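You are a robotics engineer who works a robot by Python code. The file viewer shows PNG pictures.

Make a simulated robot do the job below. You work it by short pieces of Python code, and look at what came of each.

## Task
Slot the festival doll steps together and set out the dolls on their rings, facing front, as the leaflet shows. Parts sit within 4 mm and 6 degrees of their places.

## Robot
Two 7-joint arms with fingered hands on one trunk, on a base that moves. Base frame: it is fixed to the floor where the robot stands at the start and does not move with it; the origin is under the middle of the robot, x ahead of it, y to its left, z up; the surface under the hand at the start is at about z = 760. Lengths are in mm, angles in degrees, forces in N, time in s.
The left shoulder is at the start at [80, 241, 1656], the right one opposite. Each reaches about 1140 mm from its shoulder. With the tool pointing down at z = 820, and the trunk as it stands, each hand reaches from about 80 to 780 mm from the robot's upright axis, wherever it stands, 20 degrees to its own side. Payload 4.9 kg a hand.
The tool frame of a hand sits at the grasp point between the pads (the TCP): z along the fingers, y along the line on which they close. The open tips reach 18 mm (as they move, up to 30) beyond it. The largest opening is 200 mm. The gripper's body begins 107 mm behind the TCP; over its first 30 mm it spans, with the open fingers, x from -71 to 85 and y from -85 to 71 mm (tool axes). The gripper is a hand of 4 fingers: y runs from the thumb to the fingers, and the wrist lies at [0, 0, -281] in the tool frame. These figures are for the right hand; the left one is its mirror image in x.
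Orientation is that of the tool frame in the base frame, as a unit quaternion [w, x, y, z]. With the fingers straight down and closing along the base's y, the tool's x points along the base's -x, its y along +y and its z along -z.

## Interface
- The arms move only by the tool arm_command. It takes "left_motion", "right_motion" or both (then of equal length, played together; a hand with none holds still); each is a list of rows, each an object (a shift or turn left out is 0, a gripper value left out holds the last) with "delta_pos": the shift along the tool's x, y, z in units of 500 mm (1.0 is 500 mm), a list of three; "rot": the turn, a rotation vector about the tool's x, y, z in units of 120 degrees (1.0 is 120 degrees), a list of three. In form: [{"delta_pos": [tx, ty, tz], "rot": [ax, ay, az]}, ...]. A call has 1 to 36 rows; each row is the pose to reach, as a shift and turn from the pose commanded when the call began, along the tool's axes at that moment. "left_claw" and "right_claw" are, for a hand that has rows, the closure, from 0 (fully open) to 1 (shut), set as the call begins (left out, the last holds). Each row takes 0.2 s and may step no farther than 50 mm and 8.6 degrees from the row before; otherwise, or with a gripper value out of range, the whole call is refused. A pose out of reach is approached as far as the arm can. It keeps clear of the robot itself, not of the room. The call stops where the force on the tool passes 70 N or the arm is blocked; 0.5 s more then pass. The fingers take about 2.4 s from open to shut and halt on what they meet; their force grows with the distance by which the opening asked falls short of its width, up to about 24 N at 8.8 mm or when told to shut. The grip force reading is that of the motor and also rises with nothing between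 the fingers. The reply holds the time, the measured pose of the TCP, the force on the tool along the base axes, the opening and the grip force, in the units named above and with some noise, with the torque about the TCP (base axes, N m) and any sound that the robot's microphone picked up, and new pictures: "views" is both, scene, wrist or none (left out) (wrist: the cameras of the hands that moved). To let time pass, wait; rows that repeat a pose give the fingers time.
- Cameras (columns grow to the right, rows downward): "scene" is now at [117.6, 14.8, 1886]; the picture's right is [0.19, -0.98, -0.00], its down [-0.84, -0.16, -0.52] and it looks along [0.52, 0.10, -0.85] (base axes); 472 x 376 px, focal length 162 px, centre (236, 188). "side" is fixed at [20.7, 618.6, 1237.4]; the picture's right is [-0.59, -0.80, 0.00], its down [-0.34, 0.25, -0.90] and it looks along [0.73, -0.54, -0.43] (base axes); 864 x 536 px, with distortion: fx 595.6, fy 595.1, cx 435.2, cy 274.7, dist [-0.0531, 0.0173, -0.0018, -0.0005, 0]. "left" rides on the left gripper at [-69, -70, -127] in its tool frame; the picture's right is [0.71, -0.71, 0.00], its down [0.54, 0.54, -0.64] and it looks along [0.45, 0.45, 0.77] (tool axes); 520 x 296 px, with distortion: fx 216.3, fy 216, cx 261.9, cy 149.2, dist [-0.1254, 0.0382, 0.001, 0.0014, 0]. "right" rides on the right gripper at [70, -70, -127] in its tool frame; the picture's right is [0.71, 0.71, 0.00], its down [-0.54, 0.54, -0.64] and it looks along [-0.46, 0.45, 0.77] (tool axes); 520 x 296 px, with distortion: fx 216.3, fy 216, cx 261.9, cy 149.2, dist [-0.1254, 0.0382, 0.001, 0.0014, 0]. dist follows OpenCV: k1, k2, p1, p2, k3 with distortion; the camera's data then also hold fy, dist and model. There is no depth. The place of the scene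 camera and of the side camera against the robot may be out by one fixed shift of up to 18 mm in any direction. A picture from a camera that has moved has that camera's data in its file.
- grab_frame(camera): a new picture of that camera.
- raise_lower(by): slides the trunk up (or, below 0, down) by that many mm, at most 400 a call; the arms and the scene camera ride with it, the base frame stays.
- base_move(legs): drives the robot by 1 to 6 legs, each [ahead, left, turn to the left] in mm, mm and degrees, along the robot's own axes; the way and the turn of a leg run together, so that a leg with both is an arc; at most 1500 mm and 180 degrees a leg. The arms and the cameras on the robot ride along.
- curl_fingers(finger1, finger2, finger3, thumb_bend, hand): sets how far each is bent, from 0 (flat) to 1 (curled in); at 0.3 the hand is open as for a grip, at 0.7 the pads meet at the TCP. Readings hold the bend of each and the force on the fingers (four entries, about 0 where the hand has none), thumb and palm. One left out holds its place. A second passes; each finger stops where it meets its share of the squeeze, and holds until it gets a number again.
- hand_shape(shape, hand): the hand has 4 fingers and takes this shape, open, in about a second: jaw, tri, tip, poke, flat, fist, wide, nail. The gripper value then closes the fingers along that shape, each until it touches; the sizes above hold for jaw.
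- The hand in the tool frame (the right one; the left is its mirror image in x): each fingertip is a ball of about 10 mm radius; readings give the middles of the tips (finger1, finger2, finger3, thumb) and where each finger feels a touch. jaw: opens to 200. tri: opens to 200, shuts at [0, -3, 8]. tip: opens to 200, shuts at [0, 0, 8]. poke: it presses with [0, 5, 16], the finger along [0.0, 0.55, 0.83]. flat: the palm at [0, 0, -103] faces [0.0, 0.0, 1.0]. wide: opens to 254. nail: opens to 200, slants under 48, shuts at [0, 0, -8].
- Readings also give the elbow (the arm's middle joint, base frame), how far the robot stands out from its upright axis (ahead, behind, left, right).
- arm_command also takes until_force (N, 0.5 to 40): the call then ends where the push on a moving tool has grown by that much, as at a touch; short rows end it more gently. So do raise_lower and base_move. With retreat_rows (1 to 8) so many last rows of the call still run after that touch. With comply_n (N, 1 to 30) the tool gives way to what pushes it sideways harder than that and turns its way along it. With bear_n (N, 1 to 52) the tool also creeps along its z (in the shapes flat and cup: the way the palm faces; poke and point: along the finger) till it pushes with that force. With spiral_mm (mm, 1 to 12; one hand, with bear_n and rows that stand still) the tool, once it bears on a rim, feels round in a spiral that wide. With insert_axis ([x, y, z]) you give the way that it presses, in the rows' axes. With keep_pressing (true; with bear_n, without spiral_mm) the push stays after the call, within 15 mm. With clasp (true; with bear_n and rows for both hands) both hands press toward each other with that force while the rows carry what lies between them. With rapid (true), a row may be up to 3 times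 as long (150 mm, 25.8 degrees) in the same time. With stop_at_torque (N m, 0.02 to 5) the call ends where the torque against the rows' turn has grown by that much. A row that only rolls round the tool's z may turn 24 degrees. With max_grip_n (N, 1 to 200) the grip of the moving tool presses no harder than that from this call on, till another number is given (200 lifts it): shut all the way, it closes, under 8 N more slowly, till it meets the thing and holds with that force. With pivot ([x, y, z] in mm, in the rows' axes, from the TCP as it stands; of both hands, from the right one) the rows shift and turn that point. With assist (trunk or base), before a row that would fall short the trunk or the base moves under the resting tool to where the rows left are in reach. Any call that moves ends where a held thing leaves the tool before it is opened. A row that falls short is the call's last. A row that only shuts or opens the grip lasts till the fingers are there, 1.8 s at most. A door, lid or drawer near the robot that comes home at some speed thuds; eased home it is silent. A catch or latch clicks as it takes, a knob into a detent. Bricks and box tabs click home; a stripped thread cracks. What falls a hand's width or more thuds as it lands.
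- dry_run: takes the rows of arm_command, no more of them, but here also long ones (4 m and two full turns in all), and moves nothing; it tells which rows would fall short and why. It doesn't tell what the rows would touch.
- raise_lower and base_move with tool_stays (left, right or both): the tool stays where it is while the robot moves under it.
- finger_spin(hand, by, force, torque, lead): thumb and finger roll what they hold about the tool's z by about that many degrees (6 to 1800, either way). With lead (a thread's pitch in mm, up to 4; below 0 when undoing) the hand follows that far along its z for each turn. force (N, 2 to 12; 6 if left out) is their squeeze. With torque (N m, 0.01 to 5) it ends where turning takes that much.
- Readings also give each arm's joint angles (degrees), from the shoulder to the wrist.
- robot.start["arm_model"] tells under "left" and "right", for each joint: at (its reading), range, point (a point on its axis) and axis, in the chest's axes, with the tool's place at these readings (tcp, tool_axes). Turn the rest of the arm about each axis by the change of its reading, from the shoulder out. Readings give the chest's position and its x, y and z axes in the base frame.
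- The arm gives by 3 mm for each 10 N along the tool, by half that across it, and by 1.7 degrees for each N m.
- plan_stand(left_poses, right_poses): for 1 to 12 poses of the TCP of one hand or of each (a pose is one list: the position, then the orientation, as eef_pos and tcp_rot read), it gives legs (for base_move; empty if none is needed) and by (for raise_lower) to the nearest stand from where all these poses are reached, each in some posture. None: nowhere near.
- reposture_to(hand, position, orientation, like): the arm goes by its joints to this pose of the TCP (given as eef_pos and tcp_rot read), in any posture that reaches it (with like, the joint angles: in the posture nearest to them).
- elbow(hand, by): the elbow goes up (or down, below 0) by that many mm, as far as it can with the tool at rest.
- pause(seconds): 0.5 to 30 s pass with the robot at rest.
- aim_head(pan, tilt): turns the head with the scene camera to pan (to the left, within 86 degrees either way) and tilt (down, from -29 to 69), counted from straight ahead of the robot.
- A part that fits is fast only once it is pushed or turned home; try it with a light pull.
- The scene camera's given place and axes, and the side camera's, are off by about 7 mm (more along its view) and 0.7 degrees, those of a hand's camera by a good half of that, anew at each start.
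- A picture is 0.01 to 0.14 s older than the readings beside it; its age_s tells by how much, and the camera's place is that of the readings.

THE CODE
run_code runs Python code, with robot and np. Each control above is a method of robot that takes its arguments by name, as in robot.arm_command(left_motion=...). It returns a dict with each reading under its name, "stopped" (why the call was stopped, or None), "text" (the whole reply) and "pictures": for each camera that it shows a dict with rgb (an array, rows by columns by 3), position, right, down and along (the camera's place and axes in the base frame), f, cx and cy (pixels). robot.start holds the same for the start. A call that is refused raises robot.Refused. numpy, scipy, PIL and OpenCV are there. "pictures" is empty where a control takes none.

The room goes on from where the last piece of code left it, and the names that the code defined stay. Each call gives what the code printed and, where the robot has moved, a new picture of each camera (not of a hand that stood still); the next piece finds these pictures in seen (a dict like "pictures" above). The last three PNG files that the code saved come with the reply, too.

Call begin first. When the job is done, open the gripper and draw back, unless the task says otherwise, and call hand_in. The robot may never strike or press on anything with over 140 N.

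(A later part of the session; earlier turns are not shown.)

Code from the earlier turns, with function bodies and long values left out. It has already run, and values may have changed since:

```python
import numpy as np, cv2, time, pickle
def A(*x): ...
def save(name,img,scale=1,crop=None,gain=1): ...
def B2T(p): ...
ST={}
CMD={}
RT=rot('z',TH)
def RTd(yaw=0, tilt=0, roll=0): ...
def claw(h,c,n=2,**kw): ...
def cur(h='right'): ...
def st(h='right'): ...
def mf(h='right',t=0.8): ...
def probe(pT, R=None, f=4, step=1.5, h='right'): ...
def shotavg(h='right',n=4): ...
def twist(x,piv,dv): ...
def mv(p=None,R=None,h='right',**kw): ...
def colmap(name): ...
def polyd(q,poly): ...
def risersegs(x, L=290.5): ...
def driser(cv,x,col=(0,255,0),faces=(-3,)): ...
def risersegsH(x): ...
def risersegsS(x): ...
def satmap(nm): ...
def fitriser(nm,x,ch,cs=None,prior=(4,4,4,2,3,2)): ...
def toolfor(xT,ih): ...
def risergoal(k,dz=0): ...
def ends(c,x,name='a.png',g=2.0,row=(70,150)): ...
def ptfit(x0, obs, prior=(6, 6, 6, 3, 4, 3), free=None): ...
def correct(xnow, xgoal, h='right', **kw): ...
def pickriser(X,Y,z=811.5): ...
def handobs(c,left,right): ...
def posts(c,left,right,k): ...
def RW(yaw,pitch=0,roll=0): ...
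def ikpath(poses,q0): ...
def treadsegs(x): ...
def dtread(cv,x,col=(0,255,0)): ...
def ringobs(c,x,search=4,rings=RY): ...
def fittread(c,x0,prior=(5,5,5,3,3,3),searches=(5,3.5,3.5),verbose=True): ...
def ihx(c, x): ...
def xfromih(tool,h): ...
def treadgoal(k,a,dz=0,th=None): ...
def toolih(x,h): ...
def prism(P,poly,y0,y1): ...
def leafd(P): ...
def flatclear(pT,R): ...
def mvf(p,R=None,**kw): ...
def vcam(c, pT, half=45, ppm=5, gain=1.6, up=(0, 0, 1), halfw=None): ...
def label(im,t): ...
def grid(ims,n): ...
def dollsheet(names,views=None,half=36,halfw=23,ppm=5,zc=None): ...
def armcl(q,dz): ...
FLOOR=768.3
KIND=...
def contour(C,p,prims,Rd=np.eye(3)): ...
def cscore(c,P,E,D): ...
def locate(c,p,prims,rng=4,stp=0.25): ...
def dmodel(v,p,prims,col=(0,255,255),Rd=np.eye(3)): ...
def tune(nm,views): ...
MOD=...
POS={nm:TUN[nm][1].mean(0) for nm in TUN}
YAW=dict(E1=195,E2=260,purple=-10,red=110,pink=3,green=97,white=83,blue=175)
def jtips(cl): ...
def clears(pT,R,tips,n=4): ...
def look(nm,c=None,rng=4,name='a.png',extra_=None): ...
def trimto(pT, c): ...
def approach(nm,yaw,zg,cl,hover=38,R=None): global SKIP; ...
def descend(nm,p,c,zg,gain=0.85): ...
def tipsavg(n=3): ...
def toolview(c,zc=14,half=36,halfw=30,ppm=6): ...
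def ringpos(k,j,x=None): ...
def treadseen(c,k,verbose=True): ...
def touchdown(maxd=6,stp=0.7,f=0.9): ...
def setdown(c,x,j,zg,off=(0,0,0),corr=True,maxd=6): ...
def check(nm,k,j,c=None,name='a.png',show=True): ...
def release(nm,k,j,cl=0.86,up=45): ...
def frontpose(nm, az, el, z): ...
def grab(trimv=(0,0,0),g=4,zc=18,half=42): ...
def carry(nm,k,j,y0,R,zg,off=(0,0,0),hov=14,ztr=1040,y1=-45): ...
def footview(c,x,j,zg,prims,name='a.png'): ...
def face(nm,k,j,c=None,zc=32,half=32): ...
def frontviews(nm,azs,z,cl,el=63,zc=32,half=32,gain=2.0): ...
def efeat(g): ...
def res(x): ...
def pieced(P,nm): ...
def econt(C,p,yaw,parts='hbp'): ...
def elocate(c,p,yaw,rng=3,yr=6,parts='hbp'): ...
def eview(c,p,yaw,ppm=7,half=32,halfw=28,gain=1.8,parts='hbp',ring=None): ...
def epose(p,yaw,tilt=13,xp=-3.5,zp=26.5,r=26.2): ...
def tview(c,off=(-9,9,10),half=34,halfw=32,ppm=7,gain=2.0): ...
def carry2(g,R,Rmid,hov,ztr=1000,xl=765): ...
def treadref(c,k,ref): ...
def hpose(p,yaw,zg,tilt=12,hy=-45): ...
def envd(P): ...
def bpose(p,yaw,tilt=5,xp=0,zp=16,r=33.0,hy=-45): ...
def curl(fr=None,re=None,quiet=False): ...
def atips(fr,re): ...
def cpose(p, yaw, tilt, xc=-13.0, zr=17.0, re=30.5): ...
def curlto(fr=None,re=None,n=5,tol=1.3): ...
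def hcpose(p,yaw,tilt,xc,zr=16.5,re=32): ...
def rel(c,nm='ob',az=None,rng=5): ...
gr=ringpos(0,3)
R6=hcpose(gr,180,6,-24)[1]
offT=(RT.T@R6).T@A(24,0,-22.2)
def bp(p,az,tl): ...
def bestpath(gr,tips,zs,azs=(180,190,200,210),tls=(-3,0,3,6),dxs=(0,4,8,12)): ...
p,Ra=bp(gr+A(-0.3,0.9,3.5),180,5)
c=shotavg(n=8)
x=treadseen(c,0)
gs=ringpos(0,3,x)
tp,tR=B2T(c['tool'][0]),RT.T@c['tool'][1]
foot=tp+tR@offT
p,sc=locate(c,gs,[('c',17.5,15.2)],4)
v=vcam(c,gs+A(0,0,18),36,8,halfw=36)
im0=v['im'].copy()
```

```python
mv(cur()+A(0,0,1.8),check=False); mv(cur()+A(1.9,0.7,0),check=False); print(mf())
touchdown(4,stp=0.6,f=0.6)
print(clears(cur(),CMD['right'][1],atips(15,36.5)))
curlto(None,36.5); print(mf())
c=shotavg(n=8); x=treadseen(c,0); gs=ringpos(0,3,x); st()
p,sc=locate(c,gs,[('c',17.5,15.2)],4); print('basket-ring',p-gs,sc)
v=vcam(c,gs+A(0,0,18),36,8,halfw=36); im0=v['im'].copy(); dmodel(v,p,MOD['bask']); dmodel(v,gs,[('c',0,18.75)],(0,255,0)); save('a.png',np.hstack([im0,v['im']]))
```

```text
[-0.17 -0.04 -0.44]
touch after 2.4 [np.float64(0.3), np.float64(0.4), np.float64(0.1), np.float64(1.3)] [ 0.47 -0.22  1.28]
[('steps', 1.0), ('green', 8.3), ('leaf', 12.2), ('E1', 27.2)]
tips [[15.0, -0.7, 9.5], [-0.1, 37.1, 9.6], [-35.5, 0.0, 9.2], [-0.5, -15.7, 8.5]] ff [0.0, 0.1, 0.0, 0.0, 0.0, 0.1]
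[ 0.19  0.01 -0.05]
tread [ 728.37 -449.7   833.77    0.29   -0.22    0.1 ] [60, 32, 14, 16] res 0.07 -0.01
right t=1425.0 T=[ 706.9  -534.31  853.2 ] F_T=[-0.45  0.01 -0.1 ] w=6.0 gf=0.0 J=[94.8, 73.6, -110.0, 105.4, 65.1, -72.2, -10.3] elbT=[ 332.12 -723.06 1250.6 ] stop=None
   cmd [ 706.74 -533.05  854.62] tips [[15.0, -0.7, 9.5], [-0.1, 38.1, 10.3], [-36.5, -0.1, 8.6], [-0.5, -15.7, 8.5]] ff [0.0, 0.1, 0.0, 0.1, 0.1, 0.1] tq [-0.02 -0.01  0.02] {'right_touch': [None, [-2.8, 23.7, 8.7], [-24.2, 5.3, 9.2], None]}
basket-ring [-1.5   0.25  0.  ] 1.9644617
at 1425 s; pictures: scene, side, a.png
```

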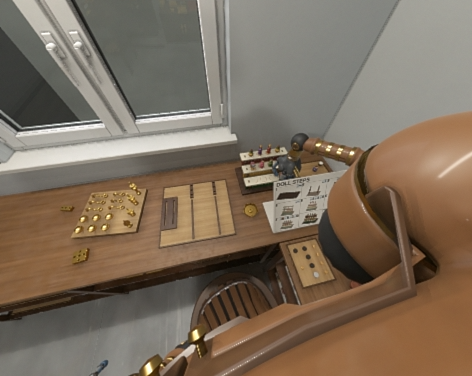

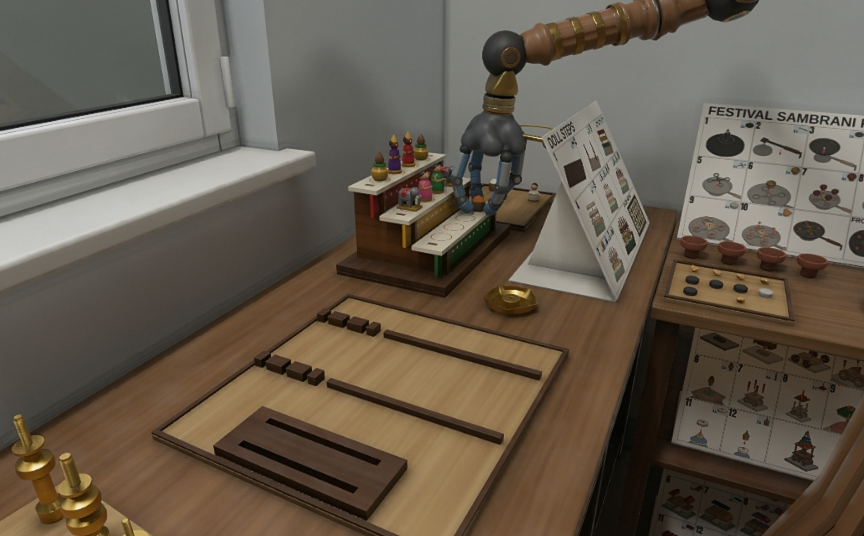

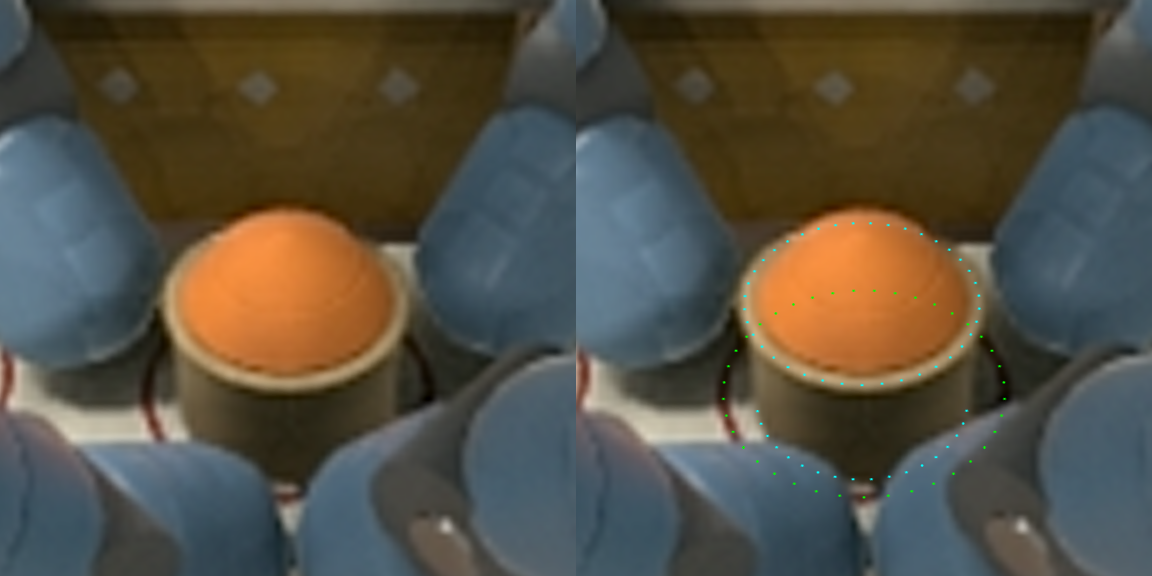

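```python
def basket_out(gr,tips):
    for z,dx,dy,tl in ((8,0,1.2,4),(16,-1,1.2,1),(28,0.5,1,0),(50,1,0,0),(75,1,0,0)):
        p,Ra=bp(gr+A(dx,dy,z),180,tl); print(z,clears(p,Ra,tips,2),end=' ')
        if probe(p,Ra,f=3,step=2): return False
    return True
ok=basket_out(gr,atips(15,37))
POS['ob']=gr+A(-1.5,0,0); SKIP=set()
if ok:
    mv(A(735,-534,965),step=8,marg=4); claw('right',0.62,8,max_grip_n=200,quiet=True)
    c=shotavg(n=8); x=treadseen(c,0); gs=ringpos(0,3,x)
    p,sc=locate(c,gs,[('c',17.5,15.2)],4); print('basket-ring',p-gs,sc)
    v=vcam(c,gs+A(0,0,8),30,9,halfw=28); im0=v['im'].copy(); dmodel(v,p,MOD['bask']); dmodel(v,gs,[('c',0,18.75)],(0,255,0)); save('a.png',np.hstack([im0,v['im']])); print(v['el'])
```

```text
8 [('steps', 5.2), ('leaf', 7.5)] probe free [ 705.46 -534.68  864.8 ] F [ 0.47 -0.82  0.6 ] tq [-0.01 -0.03  0.03] []
16 [('steps', 5.1), ('leaf', 6.8)] probe free [ 707.2  -535.04  874.2 ] F [0.18 0.13 0.2 ] tq [0.02 0.02 0.02] []
28 [('leaf', 8.3), ('steps', 9.5)] probe free [ 708.41 -534.66  886.  ] F [0.29 0.75 0.2 ] tq [0.   0.01 0.  ] []
50 [('leaf', 17.4), ('green', 19.2)] probe free [ 708.12 -535.64  907.5 ] F [ 0.3 -0.5 -0.5] tq [ 0.   -0.01  0.01] []
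75 [('green', 26.8), ('E1', 32.1)] probe free [ 708.3  -537.43  932.3 ] F [-0.59 -0.25 -0.1 ] tq [-0.03 -0.01  0.  ] []
tread [ 728.56 -450.31  832.89    0.34   -0.14    0.03] [31, 25, 36, 19] res 0.05 -0.01
basket-ring [-3.5  -0.25  0.  ] 1.6713327
69.6613557635236
at 1440 s; pictures: scene, right, side, a.png
```

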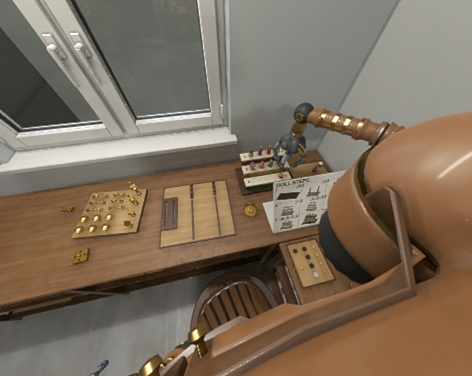

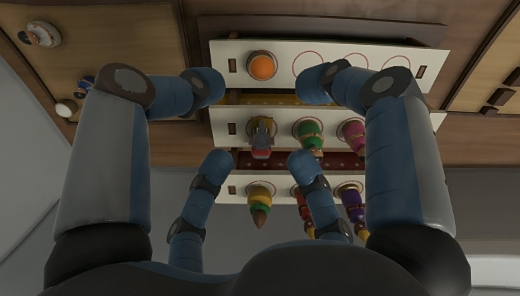

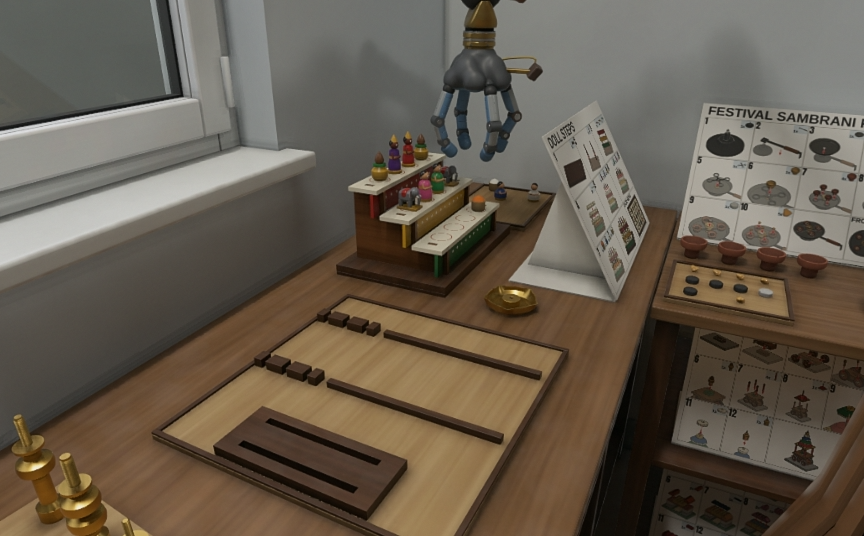

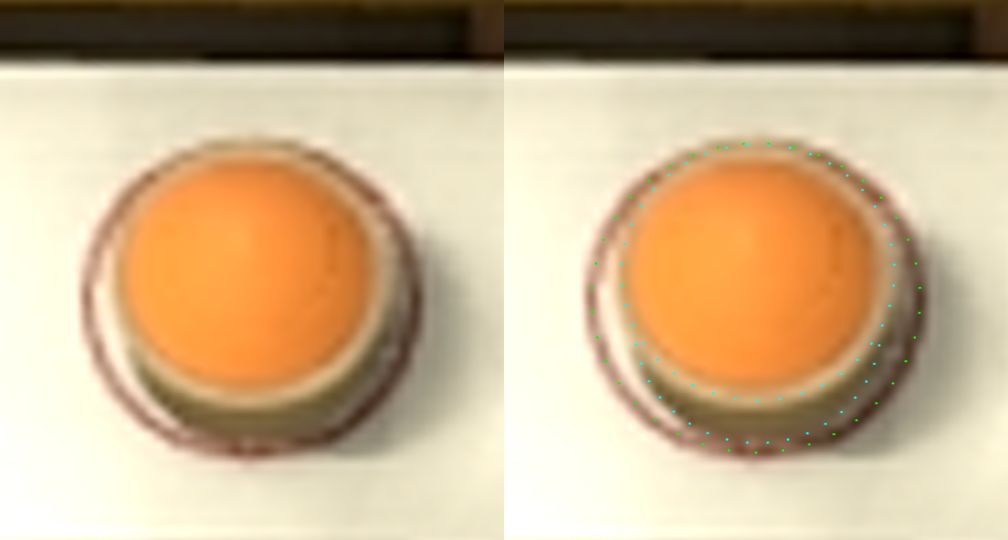

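```python
POS['ob']=gr+A(-3.5,-0.2,0); SKIP={'ob'}
def vpose(p,tl,re=29,zr=13.5,hy=-45,D=25.0):
    lat=re/2**.5; R=RT.T@RW(hy,-tl)
    off={-45:A(-re/2,re/2,7.7),-135:A(-re/2,-re/2,7.7),45:A(re/2,re/2,7.7)}[hy]
    if (R@off)[0]<0: off=off*A(-1,-1,1)
    return A(p)+A(-np.sqrt(D*D-lat*lat),0,zr)-R@off,RT@R
for tl in (-6,-9,-12):
    g,R=vpose(gr,tl)
    print(tl,[ '%s%.0f'%(lambda q:(q[0][:2],q[1]))(clears(g+A(-8,0,z),R,jtips(0.81),1)[0]) for z in range(90,-1,-10)],clears(g,R,jtips(0.81),4))
    SKIP=set(); print('   ',[clears(g+A(-8,0,z),R,jtips(0.81),1)[0] for z in (20,10,5,0)]); SKIP={'ob'}
```

```text
-6 ['le49', 'le40', 'le32', 'le24', 'le18', 'le13', 'le7', 'le4', 'le4', 'st2'] [('steps', 1.5), ('leaf', 15.7), ('green', 16.6), ('E1', 33.1)]
    [('leaf', 3.6), ('ob', 1.0), ('ob', 0.2), ('ob', 0.2)]
-9 ['gr54', 'le49', 'le41', 'le34', 'le28', 'le23', 'le17', 'le14', 'st12', 'st2'] [('steps', 1.5), ('green', 14.0), ('leaf', 22.0), ('E1', 31.0)]
    [('ob', 6.9), ('ob', 1.0), ('ob', 0.2), ('ob', 0.2)]
-12 ['gr53', 'gr46', 'gr39', 'gr33', 'gr29', 'gr26', 'gr22', 'gr20', 'st12', 'st2'] [('steps', 1.5), ('green', 11.5), ('E1', 29.0), ('leaf', 30.0)]
    [('ob', 6.9), ('ob', 1.0), ('ob', 0.2), ('ob', 0.2)]
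at 1440 s; pictures: none, as the robot has not moved
```

```python
SKIP=set()
gV,RV=vpose(gr,-10,zr=14.0)
claw('right',0.81,5,quiet=True)
mv(gV+A(-11,0,90),RV,step=8,astep=2,marg=5)
mv(gV+A(-11,0,40),step=8,marg=5)
probe(gV+A(-11,0,0),f=3,step=2)
def bview(j,nm='ob',show=True):
    c=shotavg(n=8); x=treadseen(c,0,False); gs=ringpos(0,j,x)
    p,sc=locate(c,gs,[('c',17.5,15.2)],6); tp,tR=B2T(c['tool'][0]),RT.T@c['tool'][1]
    print('basket-ring',p-gs,'%.2f'%sc,'tips-ring',[np.round(tp+tR@A(t)-gs,1).tolist() for t in ST['right_fingertips'][1:3]],'F',mf(t=0.5))
    v=vcam(c,gs+A(0,0,12),30,8,halfw=34); im0=v['im'].copy(); dmodel(v,p,[('c',17.5,15.2),('n',0,14,80)]); dmodel(v,gs,[('c',0,18.75)],(0,255,0)); print('el',v['el'])
    if show: save('a.png',np.hstack([im0,v['im']]))
    return p-gs,c
d0,c=bview(3)
```

```text
probe free [ 685.9  -536.74  858.6 ] F [-0.19 -0.58  0.7 ] tq [-0.05  0.01  0.02] []
basket-ring [-2.25  0.    0.  ] 2.05 tips-ring [[-26.1, 18.4, 13.8], [-25.5, -22.8, 14.4]] F [-0.34 -0.51 -0.09]
el 52.768958561653065
at 1451 s; pictures: scene, right, side, a.png
```

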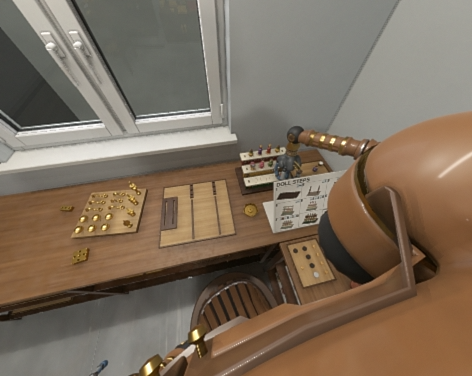

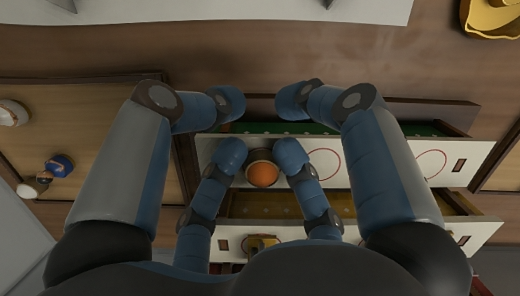

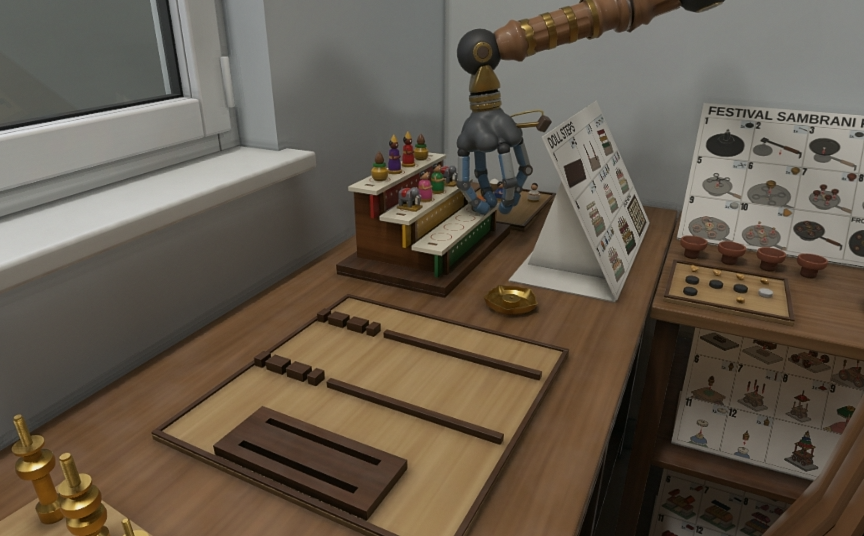

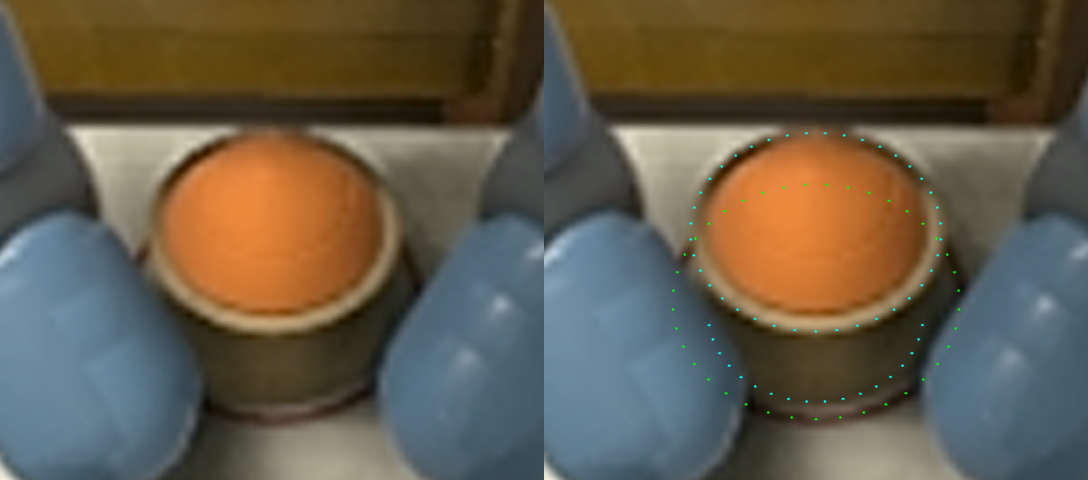

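```python
mv(cur()+A(0,2.2,0),check=False)
probe(cur()+A(6,0,0),f=2.5,step=1); d,c=bview(3)
for i in range(5):
    if d[0]-d0[0]>2.4: break
    probe(cur()+A(1.4,0,0),f=2.5,step=0.7); d,c=bview(3)
```

```text
probe free [ 690.54 -535.47  858.  ] F [-0.02 -0.67 -0.2 ] tq [ 0.02  0.01 -0.03] []
basket-ring [-2.75  0.25  0.  ] 1.81 tips-ring [[-20.1, 20.6, 12.6], [-19.5, -20.6, 13.3]] F [-0.14 -0.16 -0.06]
el 54.007128981235596
probe free [ 692.65 -533.64  858.5 ] F [ 0.94 -0.16 -0.1 ] tq [-0.    0.04 -0.03] []
basket-ring [-2.75  0.25  0.  ] 1.78 tips-ring [[-18.2, 20.8, 11.7], [-17.6, -20.3, 12.3]] F [ 0.12 -0.02  0.04]
el 54.2575090111111
probe free [ 693.82 -533.36  858.3 ] F [-0.86 -0.34 -0.1 ] tq [-0.    0.04 -0.03] []
basket-ring [-1.75  0.    0.  ] 1.91 tips-ring [[-17.0, 20.3, 11.5], [-16.4, -20.9, 12.1]] F [ 0.31 -0.31  0.38]
el 54.55361021380398
probe free [ 693.85 -533.94  858.3 ] F [ 0.43 -0.68  0.  ] tq [-0.02  0.01 -0.02] []
basket-ring [0.25 0.75 0.  ] 1.92 tips-ring [[-15.2, 20.9, 12.2], [-14.6, -20.3, 12.8]] F [ 0.12  0.08 -0.04]
el 55.11802073640961
at 1460 s; pictures: scene, right, side, a.png
```

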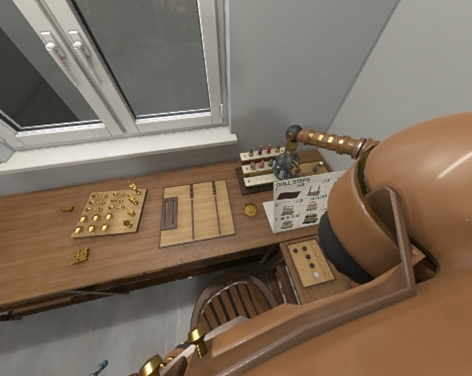

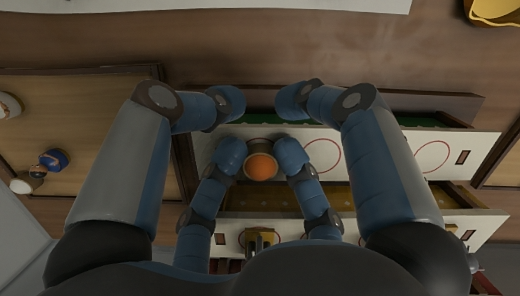

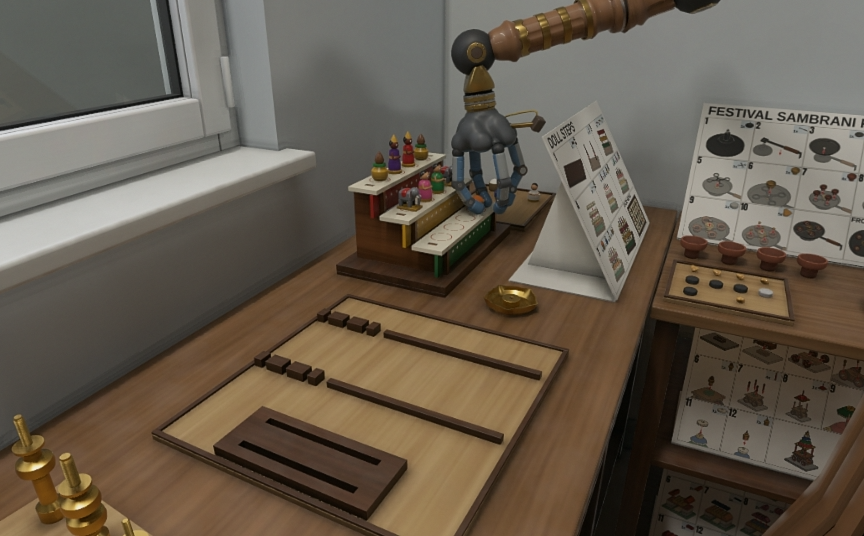

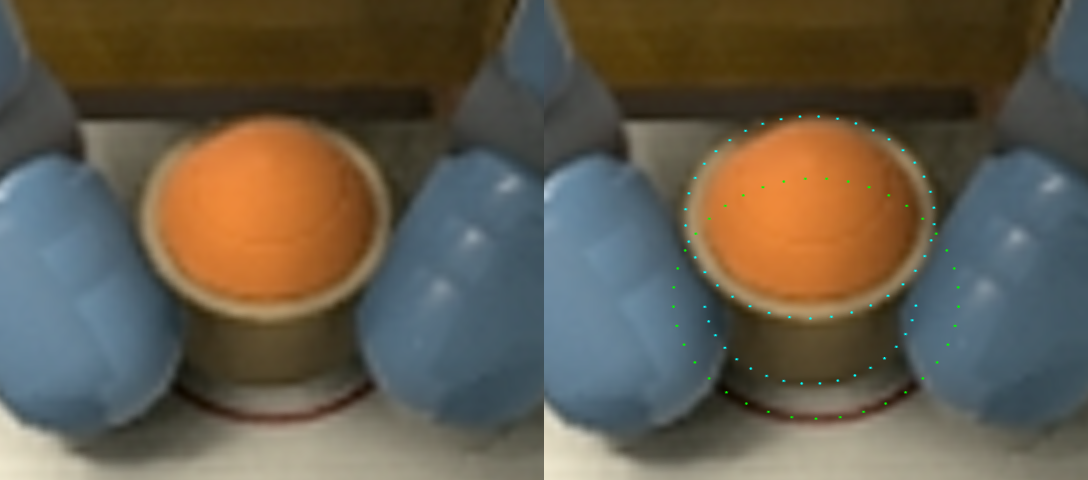

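```python
probe(cur()+A(-8,0,2),f=3,step=1.5); probe(cur()+A(0,0,45),f=3,step=2.5)
POS['ob']=gr+A(-0.5,0.5,0)
mv(cur()+A(0,0,45),step=8,marg=4)
mv(A(735,-534,965),RTd(-45),step=8,astep=2,marg=4); claw('right',0.62,4,quiet=True)
c=shotavg(n=8); x=treadseen(c,0); gs=ringpos(0,3,x)
p,sc=locate(c,gs,[('c',17.5,15.2)],4); print('basket-ring',p-gs,sc)
v=vcam(c,gs+A(0,0,8),30,9,halfw=28); im0=v['im'].copy(); dmodel(v,p,MOD['bask']); dmodel(v,gs,[('c',0,18.75)],(0,255,0)); save('b.png',np.hstack([im0,v['im']]))
SKIP={'blue'}
for tl in (12,15,18):
    g,R=hpose(POS['blue'],175,35,tl); print(tl,'pick',clears(g,R,jtips(0.86),4))
    g,R=hpose(ringpos(0,2),180,35,tl)
    print('   place',clears(g,R,jtips(0.93),3),clears(g,R,jtips(0.885),3),[ '%s%.0f'%(lambda q:(q[0][:2],q[1]))(clears(g+A(0,0,z),R,jtips(0.93),1)[0]) for z in range(80,-1,-10)])
    for hy in (-135,45):
        g,R=hpose(ringpos(0,2),180,35,tl,hy); print('      ',hy,[ '%s%.0f'%(lambda q:(q[0][:2],q[1]))(clears(g+A(0,0,z),R,jtips(0.93),1)[0]) for z in range(80,-1,-10)])
SKIP=set()
```

```text
probe free [ 686.69 -533.76  859.7 ] F [-0.35  0.19  0.6 ] tq [0.   0.02 0.01] []
probe free [ 687.48 -534.63  905.2 ] F [-0.31  0.28 -0.4 ] tq [-0.02  0.    0.02] []
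tread [ 728.72 -448.53  832.75    0.3    -0.1     0.19] [31, 25, 35, 33] res 0.05 -0.02
basket-ring [-1.    0.25  0.  ] 1.816471
12 pick [('white', 22.7), ('table', 23.8), ('wb', 30.2), ('rim', 55.6)]
   place [('steps', 3.5), ('leaf', 13.3), ('E1', 14.5)] [('steps', 0.5), ('E1', 10.6), ('pink', 11.8)] ['le28', 'le21', 'le12', 'le5', 'le0', 'le-0', 'le3', 'st7', 'st4']
       -135 ['gr35', 'gr32', 'gr28', 'gr25', 'gr22', 'st18', 'st12', 'st7', 'st4']
       45 ['gr35', 'gr32', 'gr28', 'gr25', 'gr22', 'st18', 'st12', 'st7', 'st4']
15 pick [('white', 21.1), ('table', 22.9), ('wb', 31.2), ('rim', 56.2)]
   place [('steps', 4.2), ('leaf', 11.2), ('E1', 16.3)] [('steps', 1.4), ('leaf', 11.2), ('E1', 12.4)] ['le19', 'le12', 'le3', 'le-5', 'le-7', 'le-4', 'le1', 'le6', 'st4']
       -135 ['gr36', 'gr32', 'gr29', 'gr26', 'gr23', 'st19', 'st13', 'st8', 'st4']
       45 ['gr36', 'gr32', 'gr29', 'gr26', 'gr23', 'st19', 'st13', 'st8', 'st4']
18 pick [('white', 18.7), ('table', 22.1), ('wb', 32.3), ('rim', 56.9)]
   place [('steps', 5.1), ('leaf', 9.6), ('E1', 18.1)] [('steps', 2.4), ('leaf', 9.6), ('E1', 14.3)] ['le10', 'le2', 'le-7', 'le-14', 'le-10', 'le-5', 'le-0', 'le5', 'st5']
       -135 ['gr36', 'gr32', 'gr30', 'gr26', 'gr23', 'st20', 'st13', 'st9', 'st5']
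       45 ['gr36', 'gr32', 'gr30', 'gr26', 'gr23', 'st20', 'st13', 'st9', 'st5']
at 1471 s; pictures: scene, right, side, b.png
```

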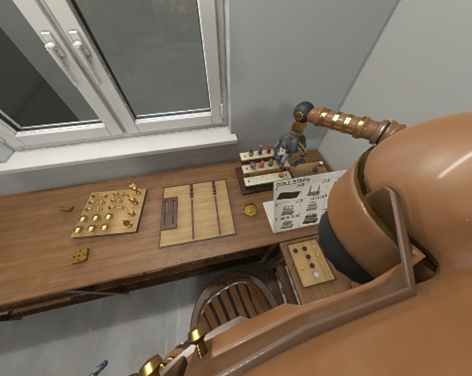

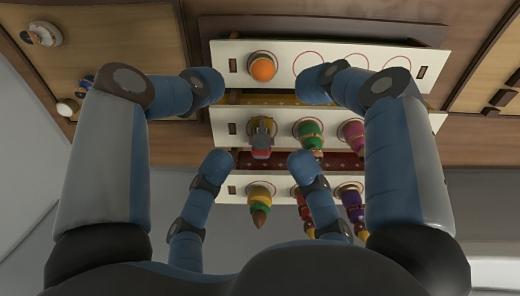

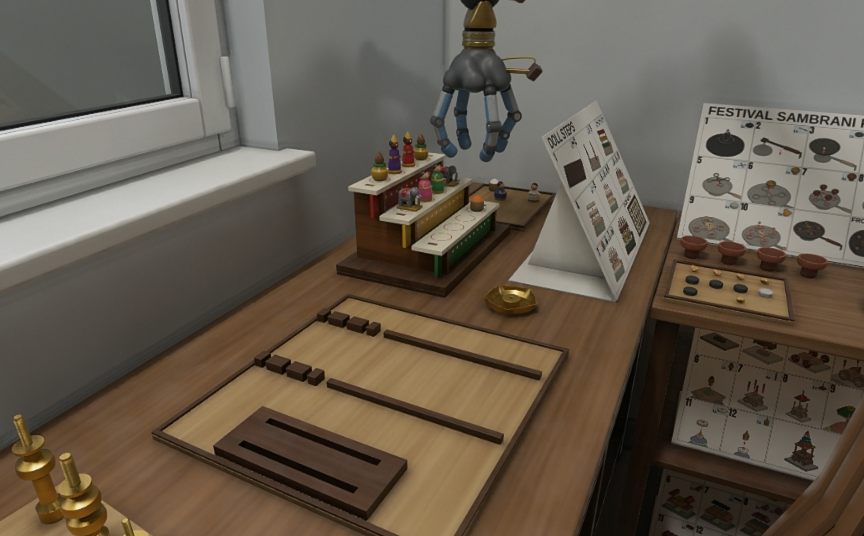

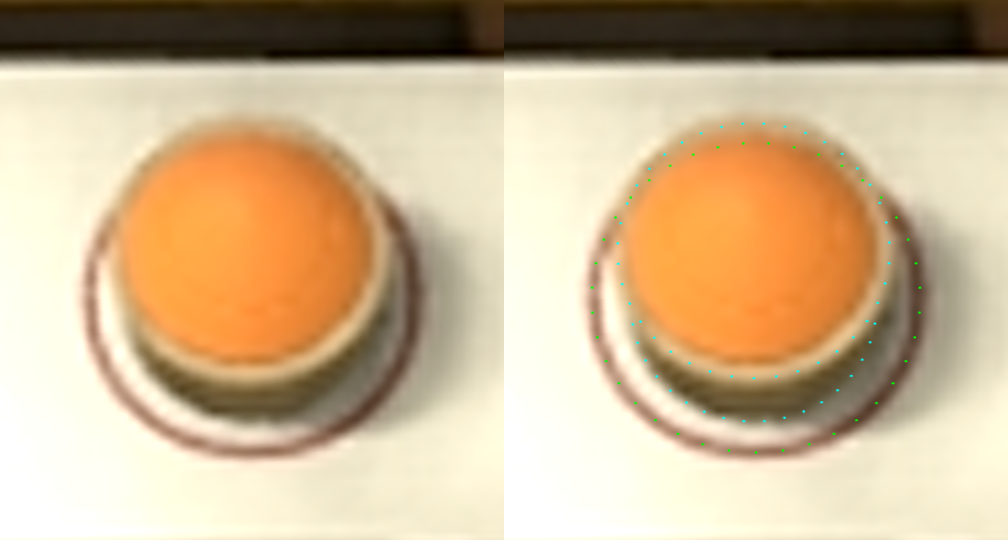

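```python
POS['ob']=gr+A(-1,0.3,0)
mv(A(745,-680,965),step=20,marg=4)
def frontlook(nm,az,zg,hov=42,tl=12,zc=22):
    g,R=hpose(POS[nm],az,zg,tl)
    if cur()[2]>g[2]+hov+50: mv(g+A(0,0,hov+45),R,step=20,marg=4)
    mv(g+A(0,0,hov),R,step=10,astep=3,marg=4)
    c=shotavg(n=10); p,sc=locate(c,POS[nm],MOD[KIND[nm]],4); print(nm,p,'%.2f'%sc,p-POS[nm])
    v=vcam(c,p+A(0,0,zc),27,11,halfw=21,gain=1.9); im=label(v['im'].copy(),'az %.1f el %.1f'%(v['az']%360,v['el']))
    for y in range(0,im.shape[0],8): im[y,im.shape[1]//2]=(0,255,255)
    return p,im
claw('right',0.75,4,quiet=True)
ims=[]
for az in (170,180):
    p,im=frontlook('blue',az,35); ims.append(im)
save('a.png',np.hstack(ims)); st()
```

```text
blue [ 774.85 -816.6   768.3 ] 1.58 [ 0.75 -0.5   0.  ]
blue [ 776.1  -816.35  768.3 ] 1.58 [ 2.   -0.25  0.  ]
right t=1481.2 T=[ 775.13 -816.24  851.  ] F_T=[-0.2  -1.02  0.3 ] w=50.0 gf=0.1 J=[95.7, 72.2, -99.3, 67.1, 78.4, -62.9, -53.1] elbT=[ 323.55 -724.05 1247.5 ] stop=None
   cmd [ 772.5  -816.1   852.83] tips [[34.3, 1.1, 7.9], [0.3, 35.1, 8.2], [-35.3, -0.5, 8.9], [0.6, -35.6, 7.9]] ff [0.0, 0.0, 0.0, 0.0, 0.0, 0.0] tq [-0.02  0.03 -0.03] {'right_touch': [None, [-2.8, 23.7, 8.7], [-24.2, 5.3, 9.2], None]}
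at 1481 s; pictures: scene, right, side, a.png
```

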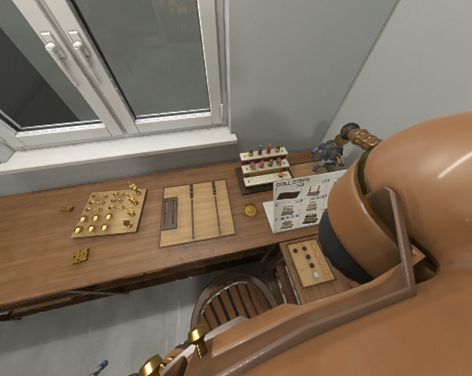

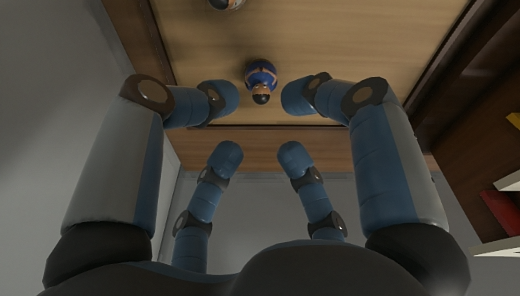

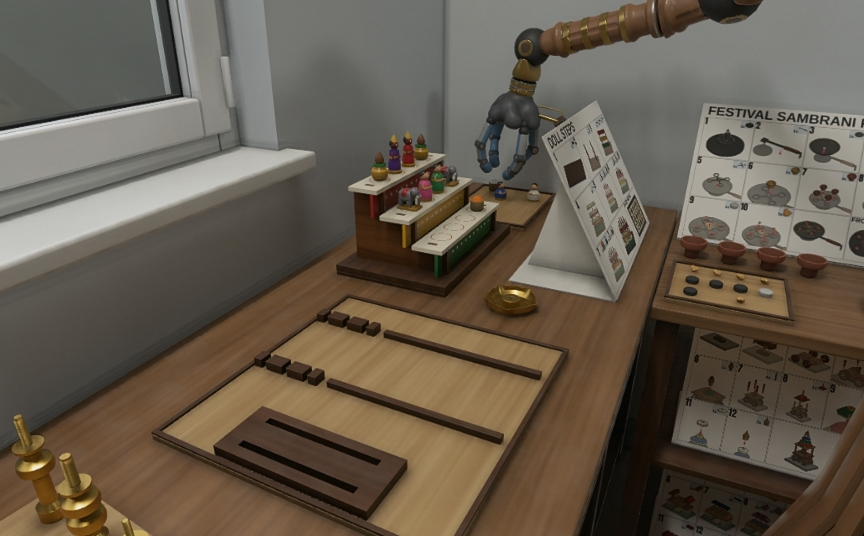

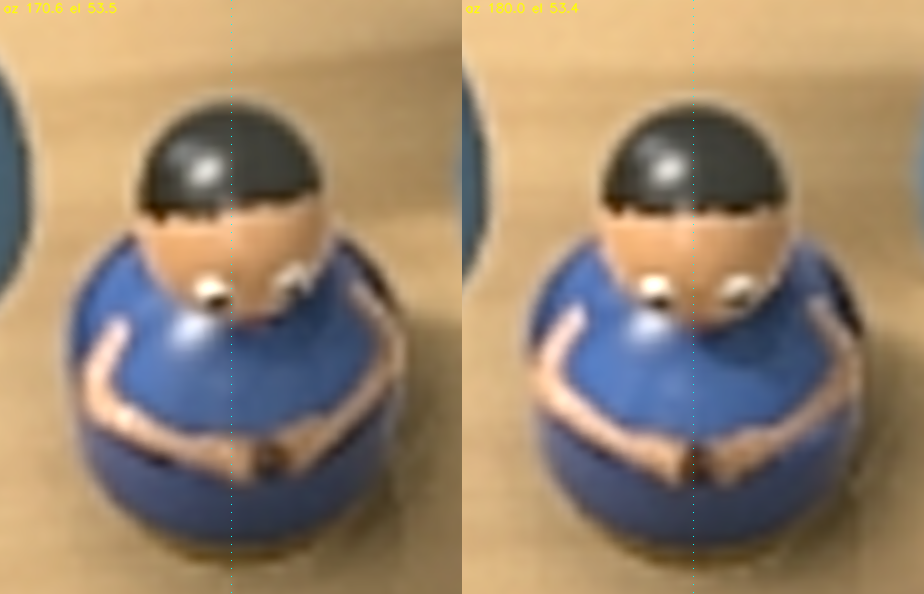

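```python
POS['blue']=A(775.3,-816.4,FLOOR); YAW['blue']=180.8; TL,HY=17,-135; ZG=35.2
g,R=hpose(POS['blue'],180.8,ZG,TL,HY)
mv(cur()+A(0,0,20),marg=4)
mv(g+A(0,0,60),R,step=10,astep=5,marg=4); claw('right',0.865,5,quiet=True)
SKIP={'blue'}; print(clears(g,R,jtips(0.865)))
mv(g+A(0,0,32),step=8,marg=4)
p,c=look('blue',rng=3)
p,c=descend('blue',p,c,ZG); st()
```

```text
[('table', 22.6), ('white', 24.8), ('wb', 32.2), ('rim', 57.0)]
blue at [ 774.05 -817.9   768.3 ] moved [-1.25 -1.5   0.  ] score 1.27 tool [ 774.05 -818.91  843.06]
probe free [ 773.68 -816.83  811.5 ] F [0.28 0.53 0.3 ] tq [-0.   -0.01  0.03] []
blue at [ 775.3  -817.15  768.3 ] moved [1.25 0.75 0.  ] score 1.31 tool [ 773.41 -817.54  812.14]
piece - tips centre [-0.34  0.33 -1.27] tips [[23.5, 0.3, 7.3], [0.3, 23.7, 8.0], [-22.4, -0.2, 8.7], [-0.4, -22.5, 8.2]] [0.1, 0.1, 0.0, 0.1, 0.0, 0.0]
right t=1494.3 T=[ 773.59 -817.01  811.6 ] F_T=[ 0.33  0.62 -0.4 ] w=26.3 gf=0.1 J=[98.2, 64.4, -94.1, 66.3, 71.5, -60.0, 31.8] elbT=[ 304.58 -707.96 1195.2 ] stop=None
   cmd [ 771.13 -815.6   811.46] tips [[23.5, 0.3, 7.3], [0.3, 23.7, 8.0], [-22.4, -0.2, 8.7], [-0.4, -22.5, 8.2]] ff [0.1, 0.1, 0.0, 0.1, 0.0, 0.0] tq [-0.03 -0.03  0.01] {'right_touch': [None, [-2.8, 23.7, 8.7], [-24.2, 5.3, 9.2], None]}
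at 1494 s; pictures: scene, right, side, a.png
```

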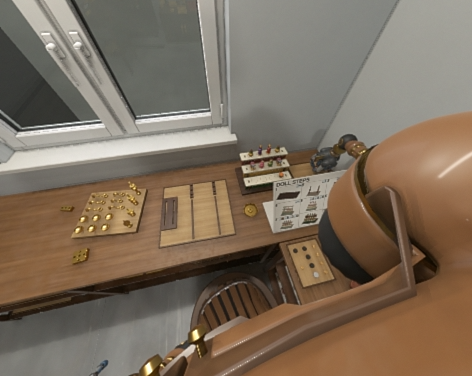

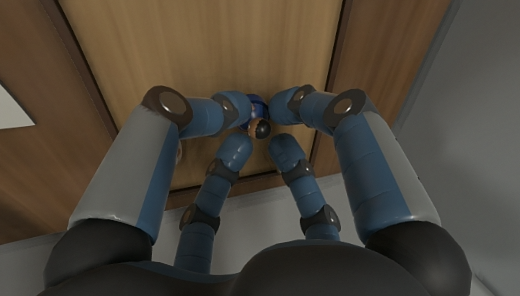

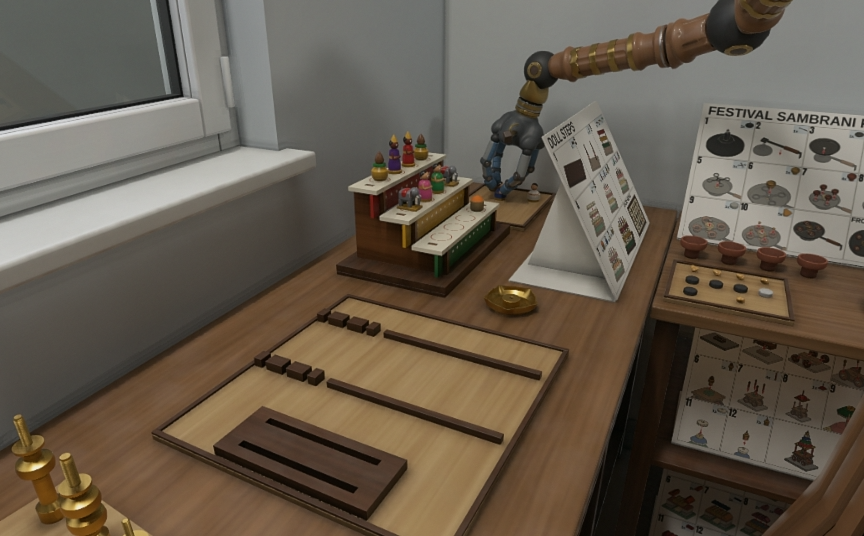

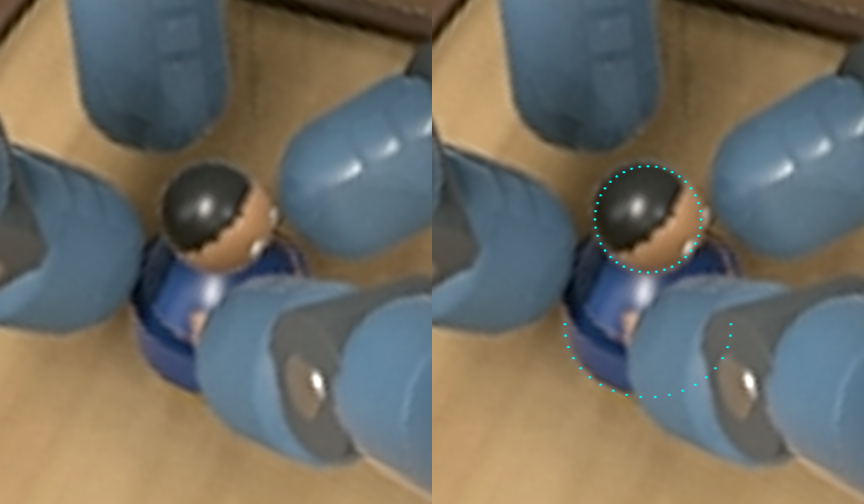

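```python
zt=grab(trimv=(-0.3,0.2,-1.1),zc=16,half=36)
```

```text
arm near (30, 'leaf')
right t=1498.1 T=[ 772.56 -817.03  811.8 ] F_T=[-0.39  0.32  0.6 ] w=14.5 gf=3.0 J=[98.3, 64.3, -94.1, 66.4, 71.4, -59.9, 31.8] elbT=[ 302.82 -712.12 1193.1 ] stop=None
   cmd [ 770.83 -815.4   810.36] tips [[17.7, -0.3, 8.1], [-0.3, 15.9, 8.0], [-16.3, 0.3, 8.1], [-0.2, -15.5, 7.9]] ff [3.1, 3.2, 3.4, 0.0, 2.7, 0.0] tq [-0.02  0.03  0.02] {'right_touch': [[9.2, -0.6, 8.4], [0.2, 8.6, 7.7], [-10.6, -2.5, 10.6], [-0.5, -7.3, 7.3]]}
probe free [ 772.36 -817.61  823.1 ] F [-0.22  0.23 -0.3 ] tq [-0.03  0.01 -0.04] []
[[17.7, -0.3, 8.1], [-0.3, 15.9, 8.0], [-16.3, 0.3, 8.1], [-0.2, -15.5, 7.9]] [3.0, 3.1, 3.1, 0.0, 2.7, 0.1] tool z at grip 811.099397292057
at 1501 s; pictures: scene, right, side, a.png
```

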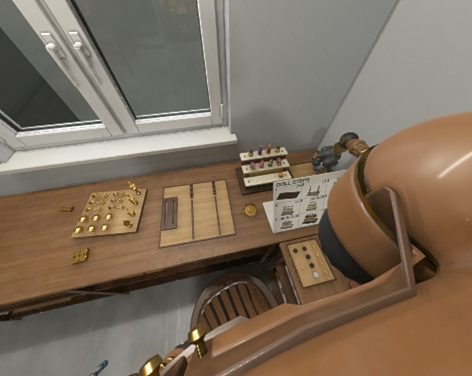

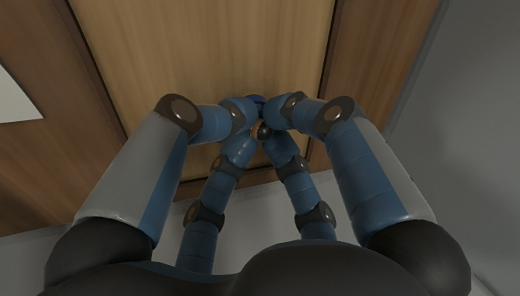

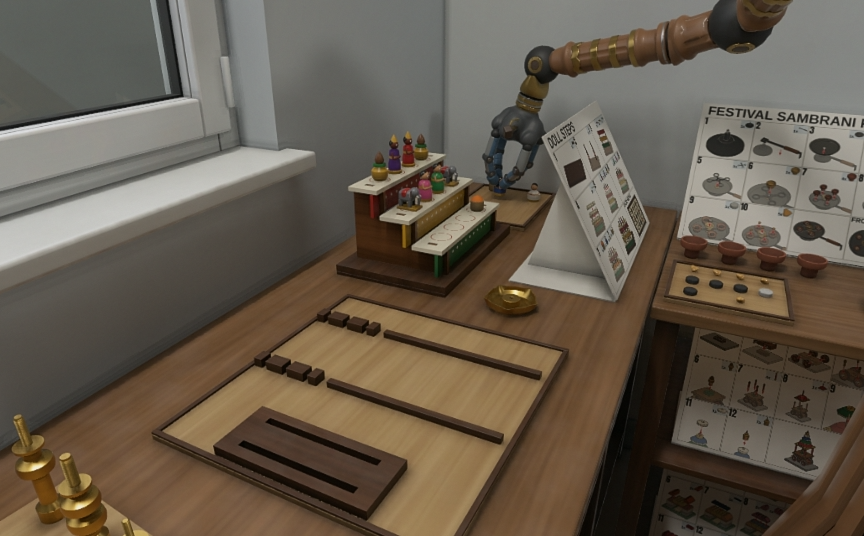

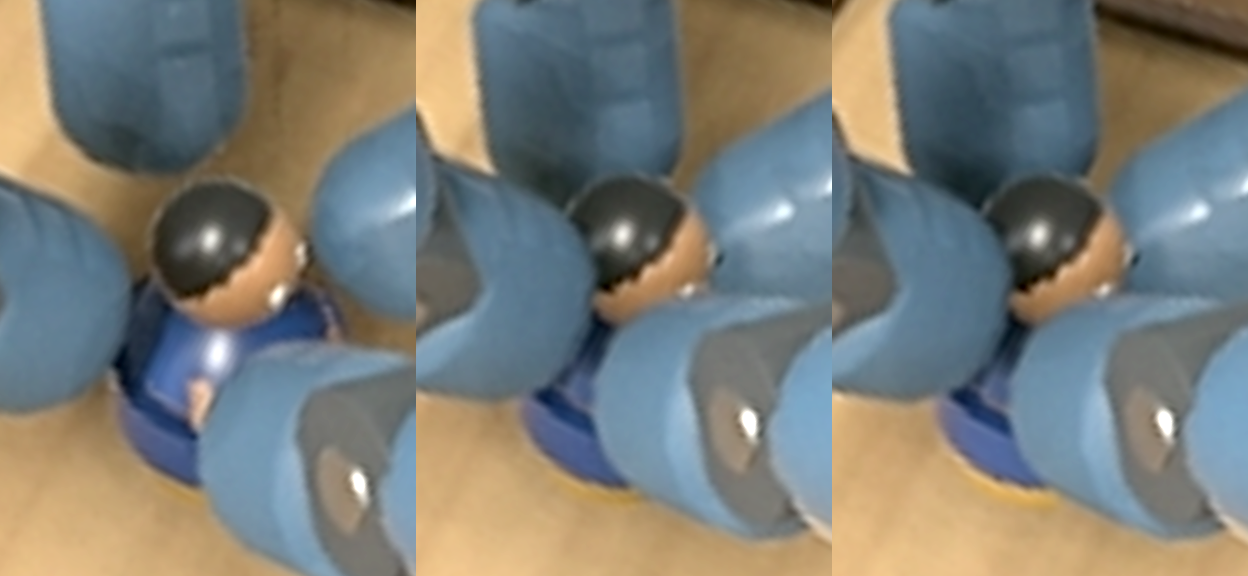

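```python
g,R=hpose(ringpos(0,2),180.2,ZG,TL,HY)
mv(cur()+A(0,0,25),step=8,check=False); mv(A(772,-800,900),step=15,marg=3)
mv(A(745,-690,965),R,step=18); mv(A(g[0]+5,g[1],965),step=20,marg=4)
mv(g+A(0,0,35),step=10,marg=3); probe(g+A(0,0,10),f=3,step=2); st()
def seatview(j,nm,zg,name='a.png'):
    c=shotavg(n=8); x=treadseen(c,0); gs=ringpos(0,j,x); tp,tR=B2T(c['tool'][0]),RT.T@c['tool'][1]
    hc=tp+tR[:,2]*7.9; print('tips centre - ring',hc-gs)
    foot=A(hc[0],hc[1],tp[2]-zg)
    v=vcam(c,gs+A(0,0,22),38,8,halfw=32); im0=v['im'].copy(); dmodel(v,foot,[('n',0,14.5,90),('s',34.7,8.5)]); dmodel(v,gs,[('c',0,18.75)],(0,255,0)); save(name,np.hstack([im0,v['im']])); print('az %.1f el %.1f'%(v['az'],v['el']))
    return hc-gs,c
d,c=seatview(2,'blue',zt-FLOOR)
```

```text
probe free [ 725.11 -480.68  884.7 ] F [-0.59 -0.25  0.1 ] tq [0.02 0.02 0.03] []
right t=1514.1 T=[ 725.11 -480.68  884.7 ] F_T=[-0.59 -0.25  0.1 ] w=14.3 gf=3.3 J=[99.5, 63.6, -104.9, 115.7, 49.4, -75.8, 83.5] elbT=[ 296.33 -701.54 1182.2 ] stop=None
   cmd [ 726.4  -478.36  885.86] tips [[17.6, 0.3, 7.4], [0.3, 17.1, 7.2], [-16.6, 0.4, 7.8], [0.2, -15.9, 8.4]] ff [3.2, 2.9, 2.8, 0.1, 2.5, 0.0] tq [0.02 0.02 0.03] {'right_touch': [[8.6, -0.3, 7.5], [-0.9, 9.3, 8.5], [-8.9, -0.6, 9.2], [0.5, -7.4, 7.9]]}
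tread [ 729.09 -450.03  833.47    0.12    0.05    0.14] [0, 60, 30, 1] res 0.04 -0.01
tips centre - ring [-0.95 -2.32 43.85]
az 113.3 el 55.6
at 1515 s; pictures: scene, right, side, a.png
```

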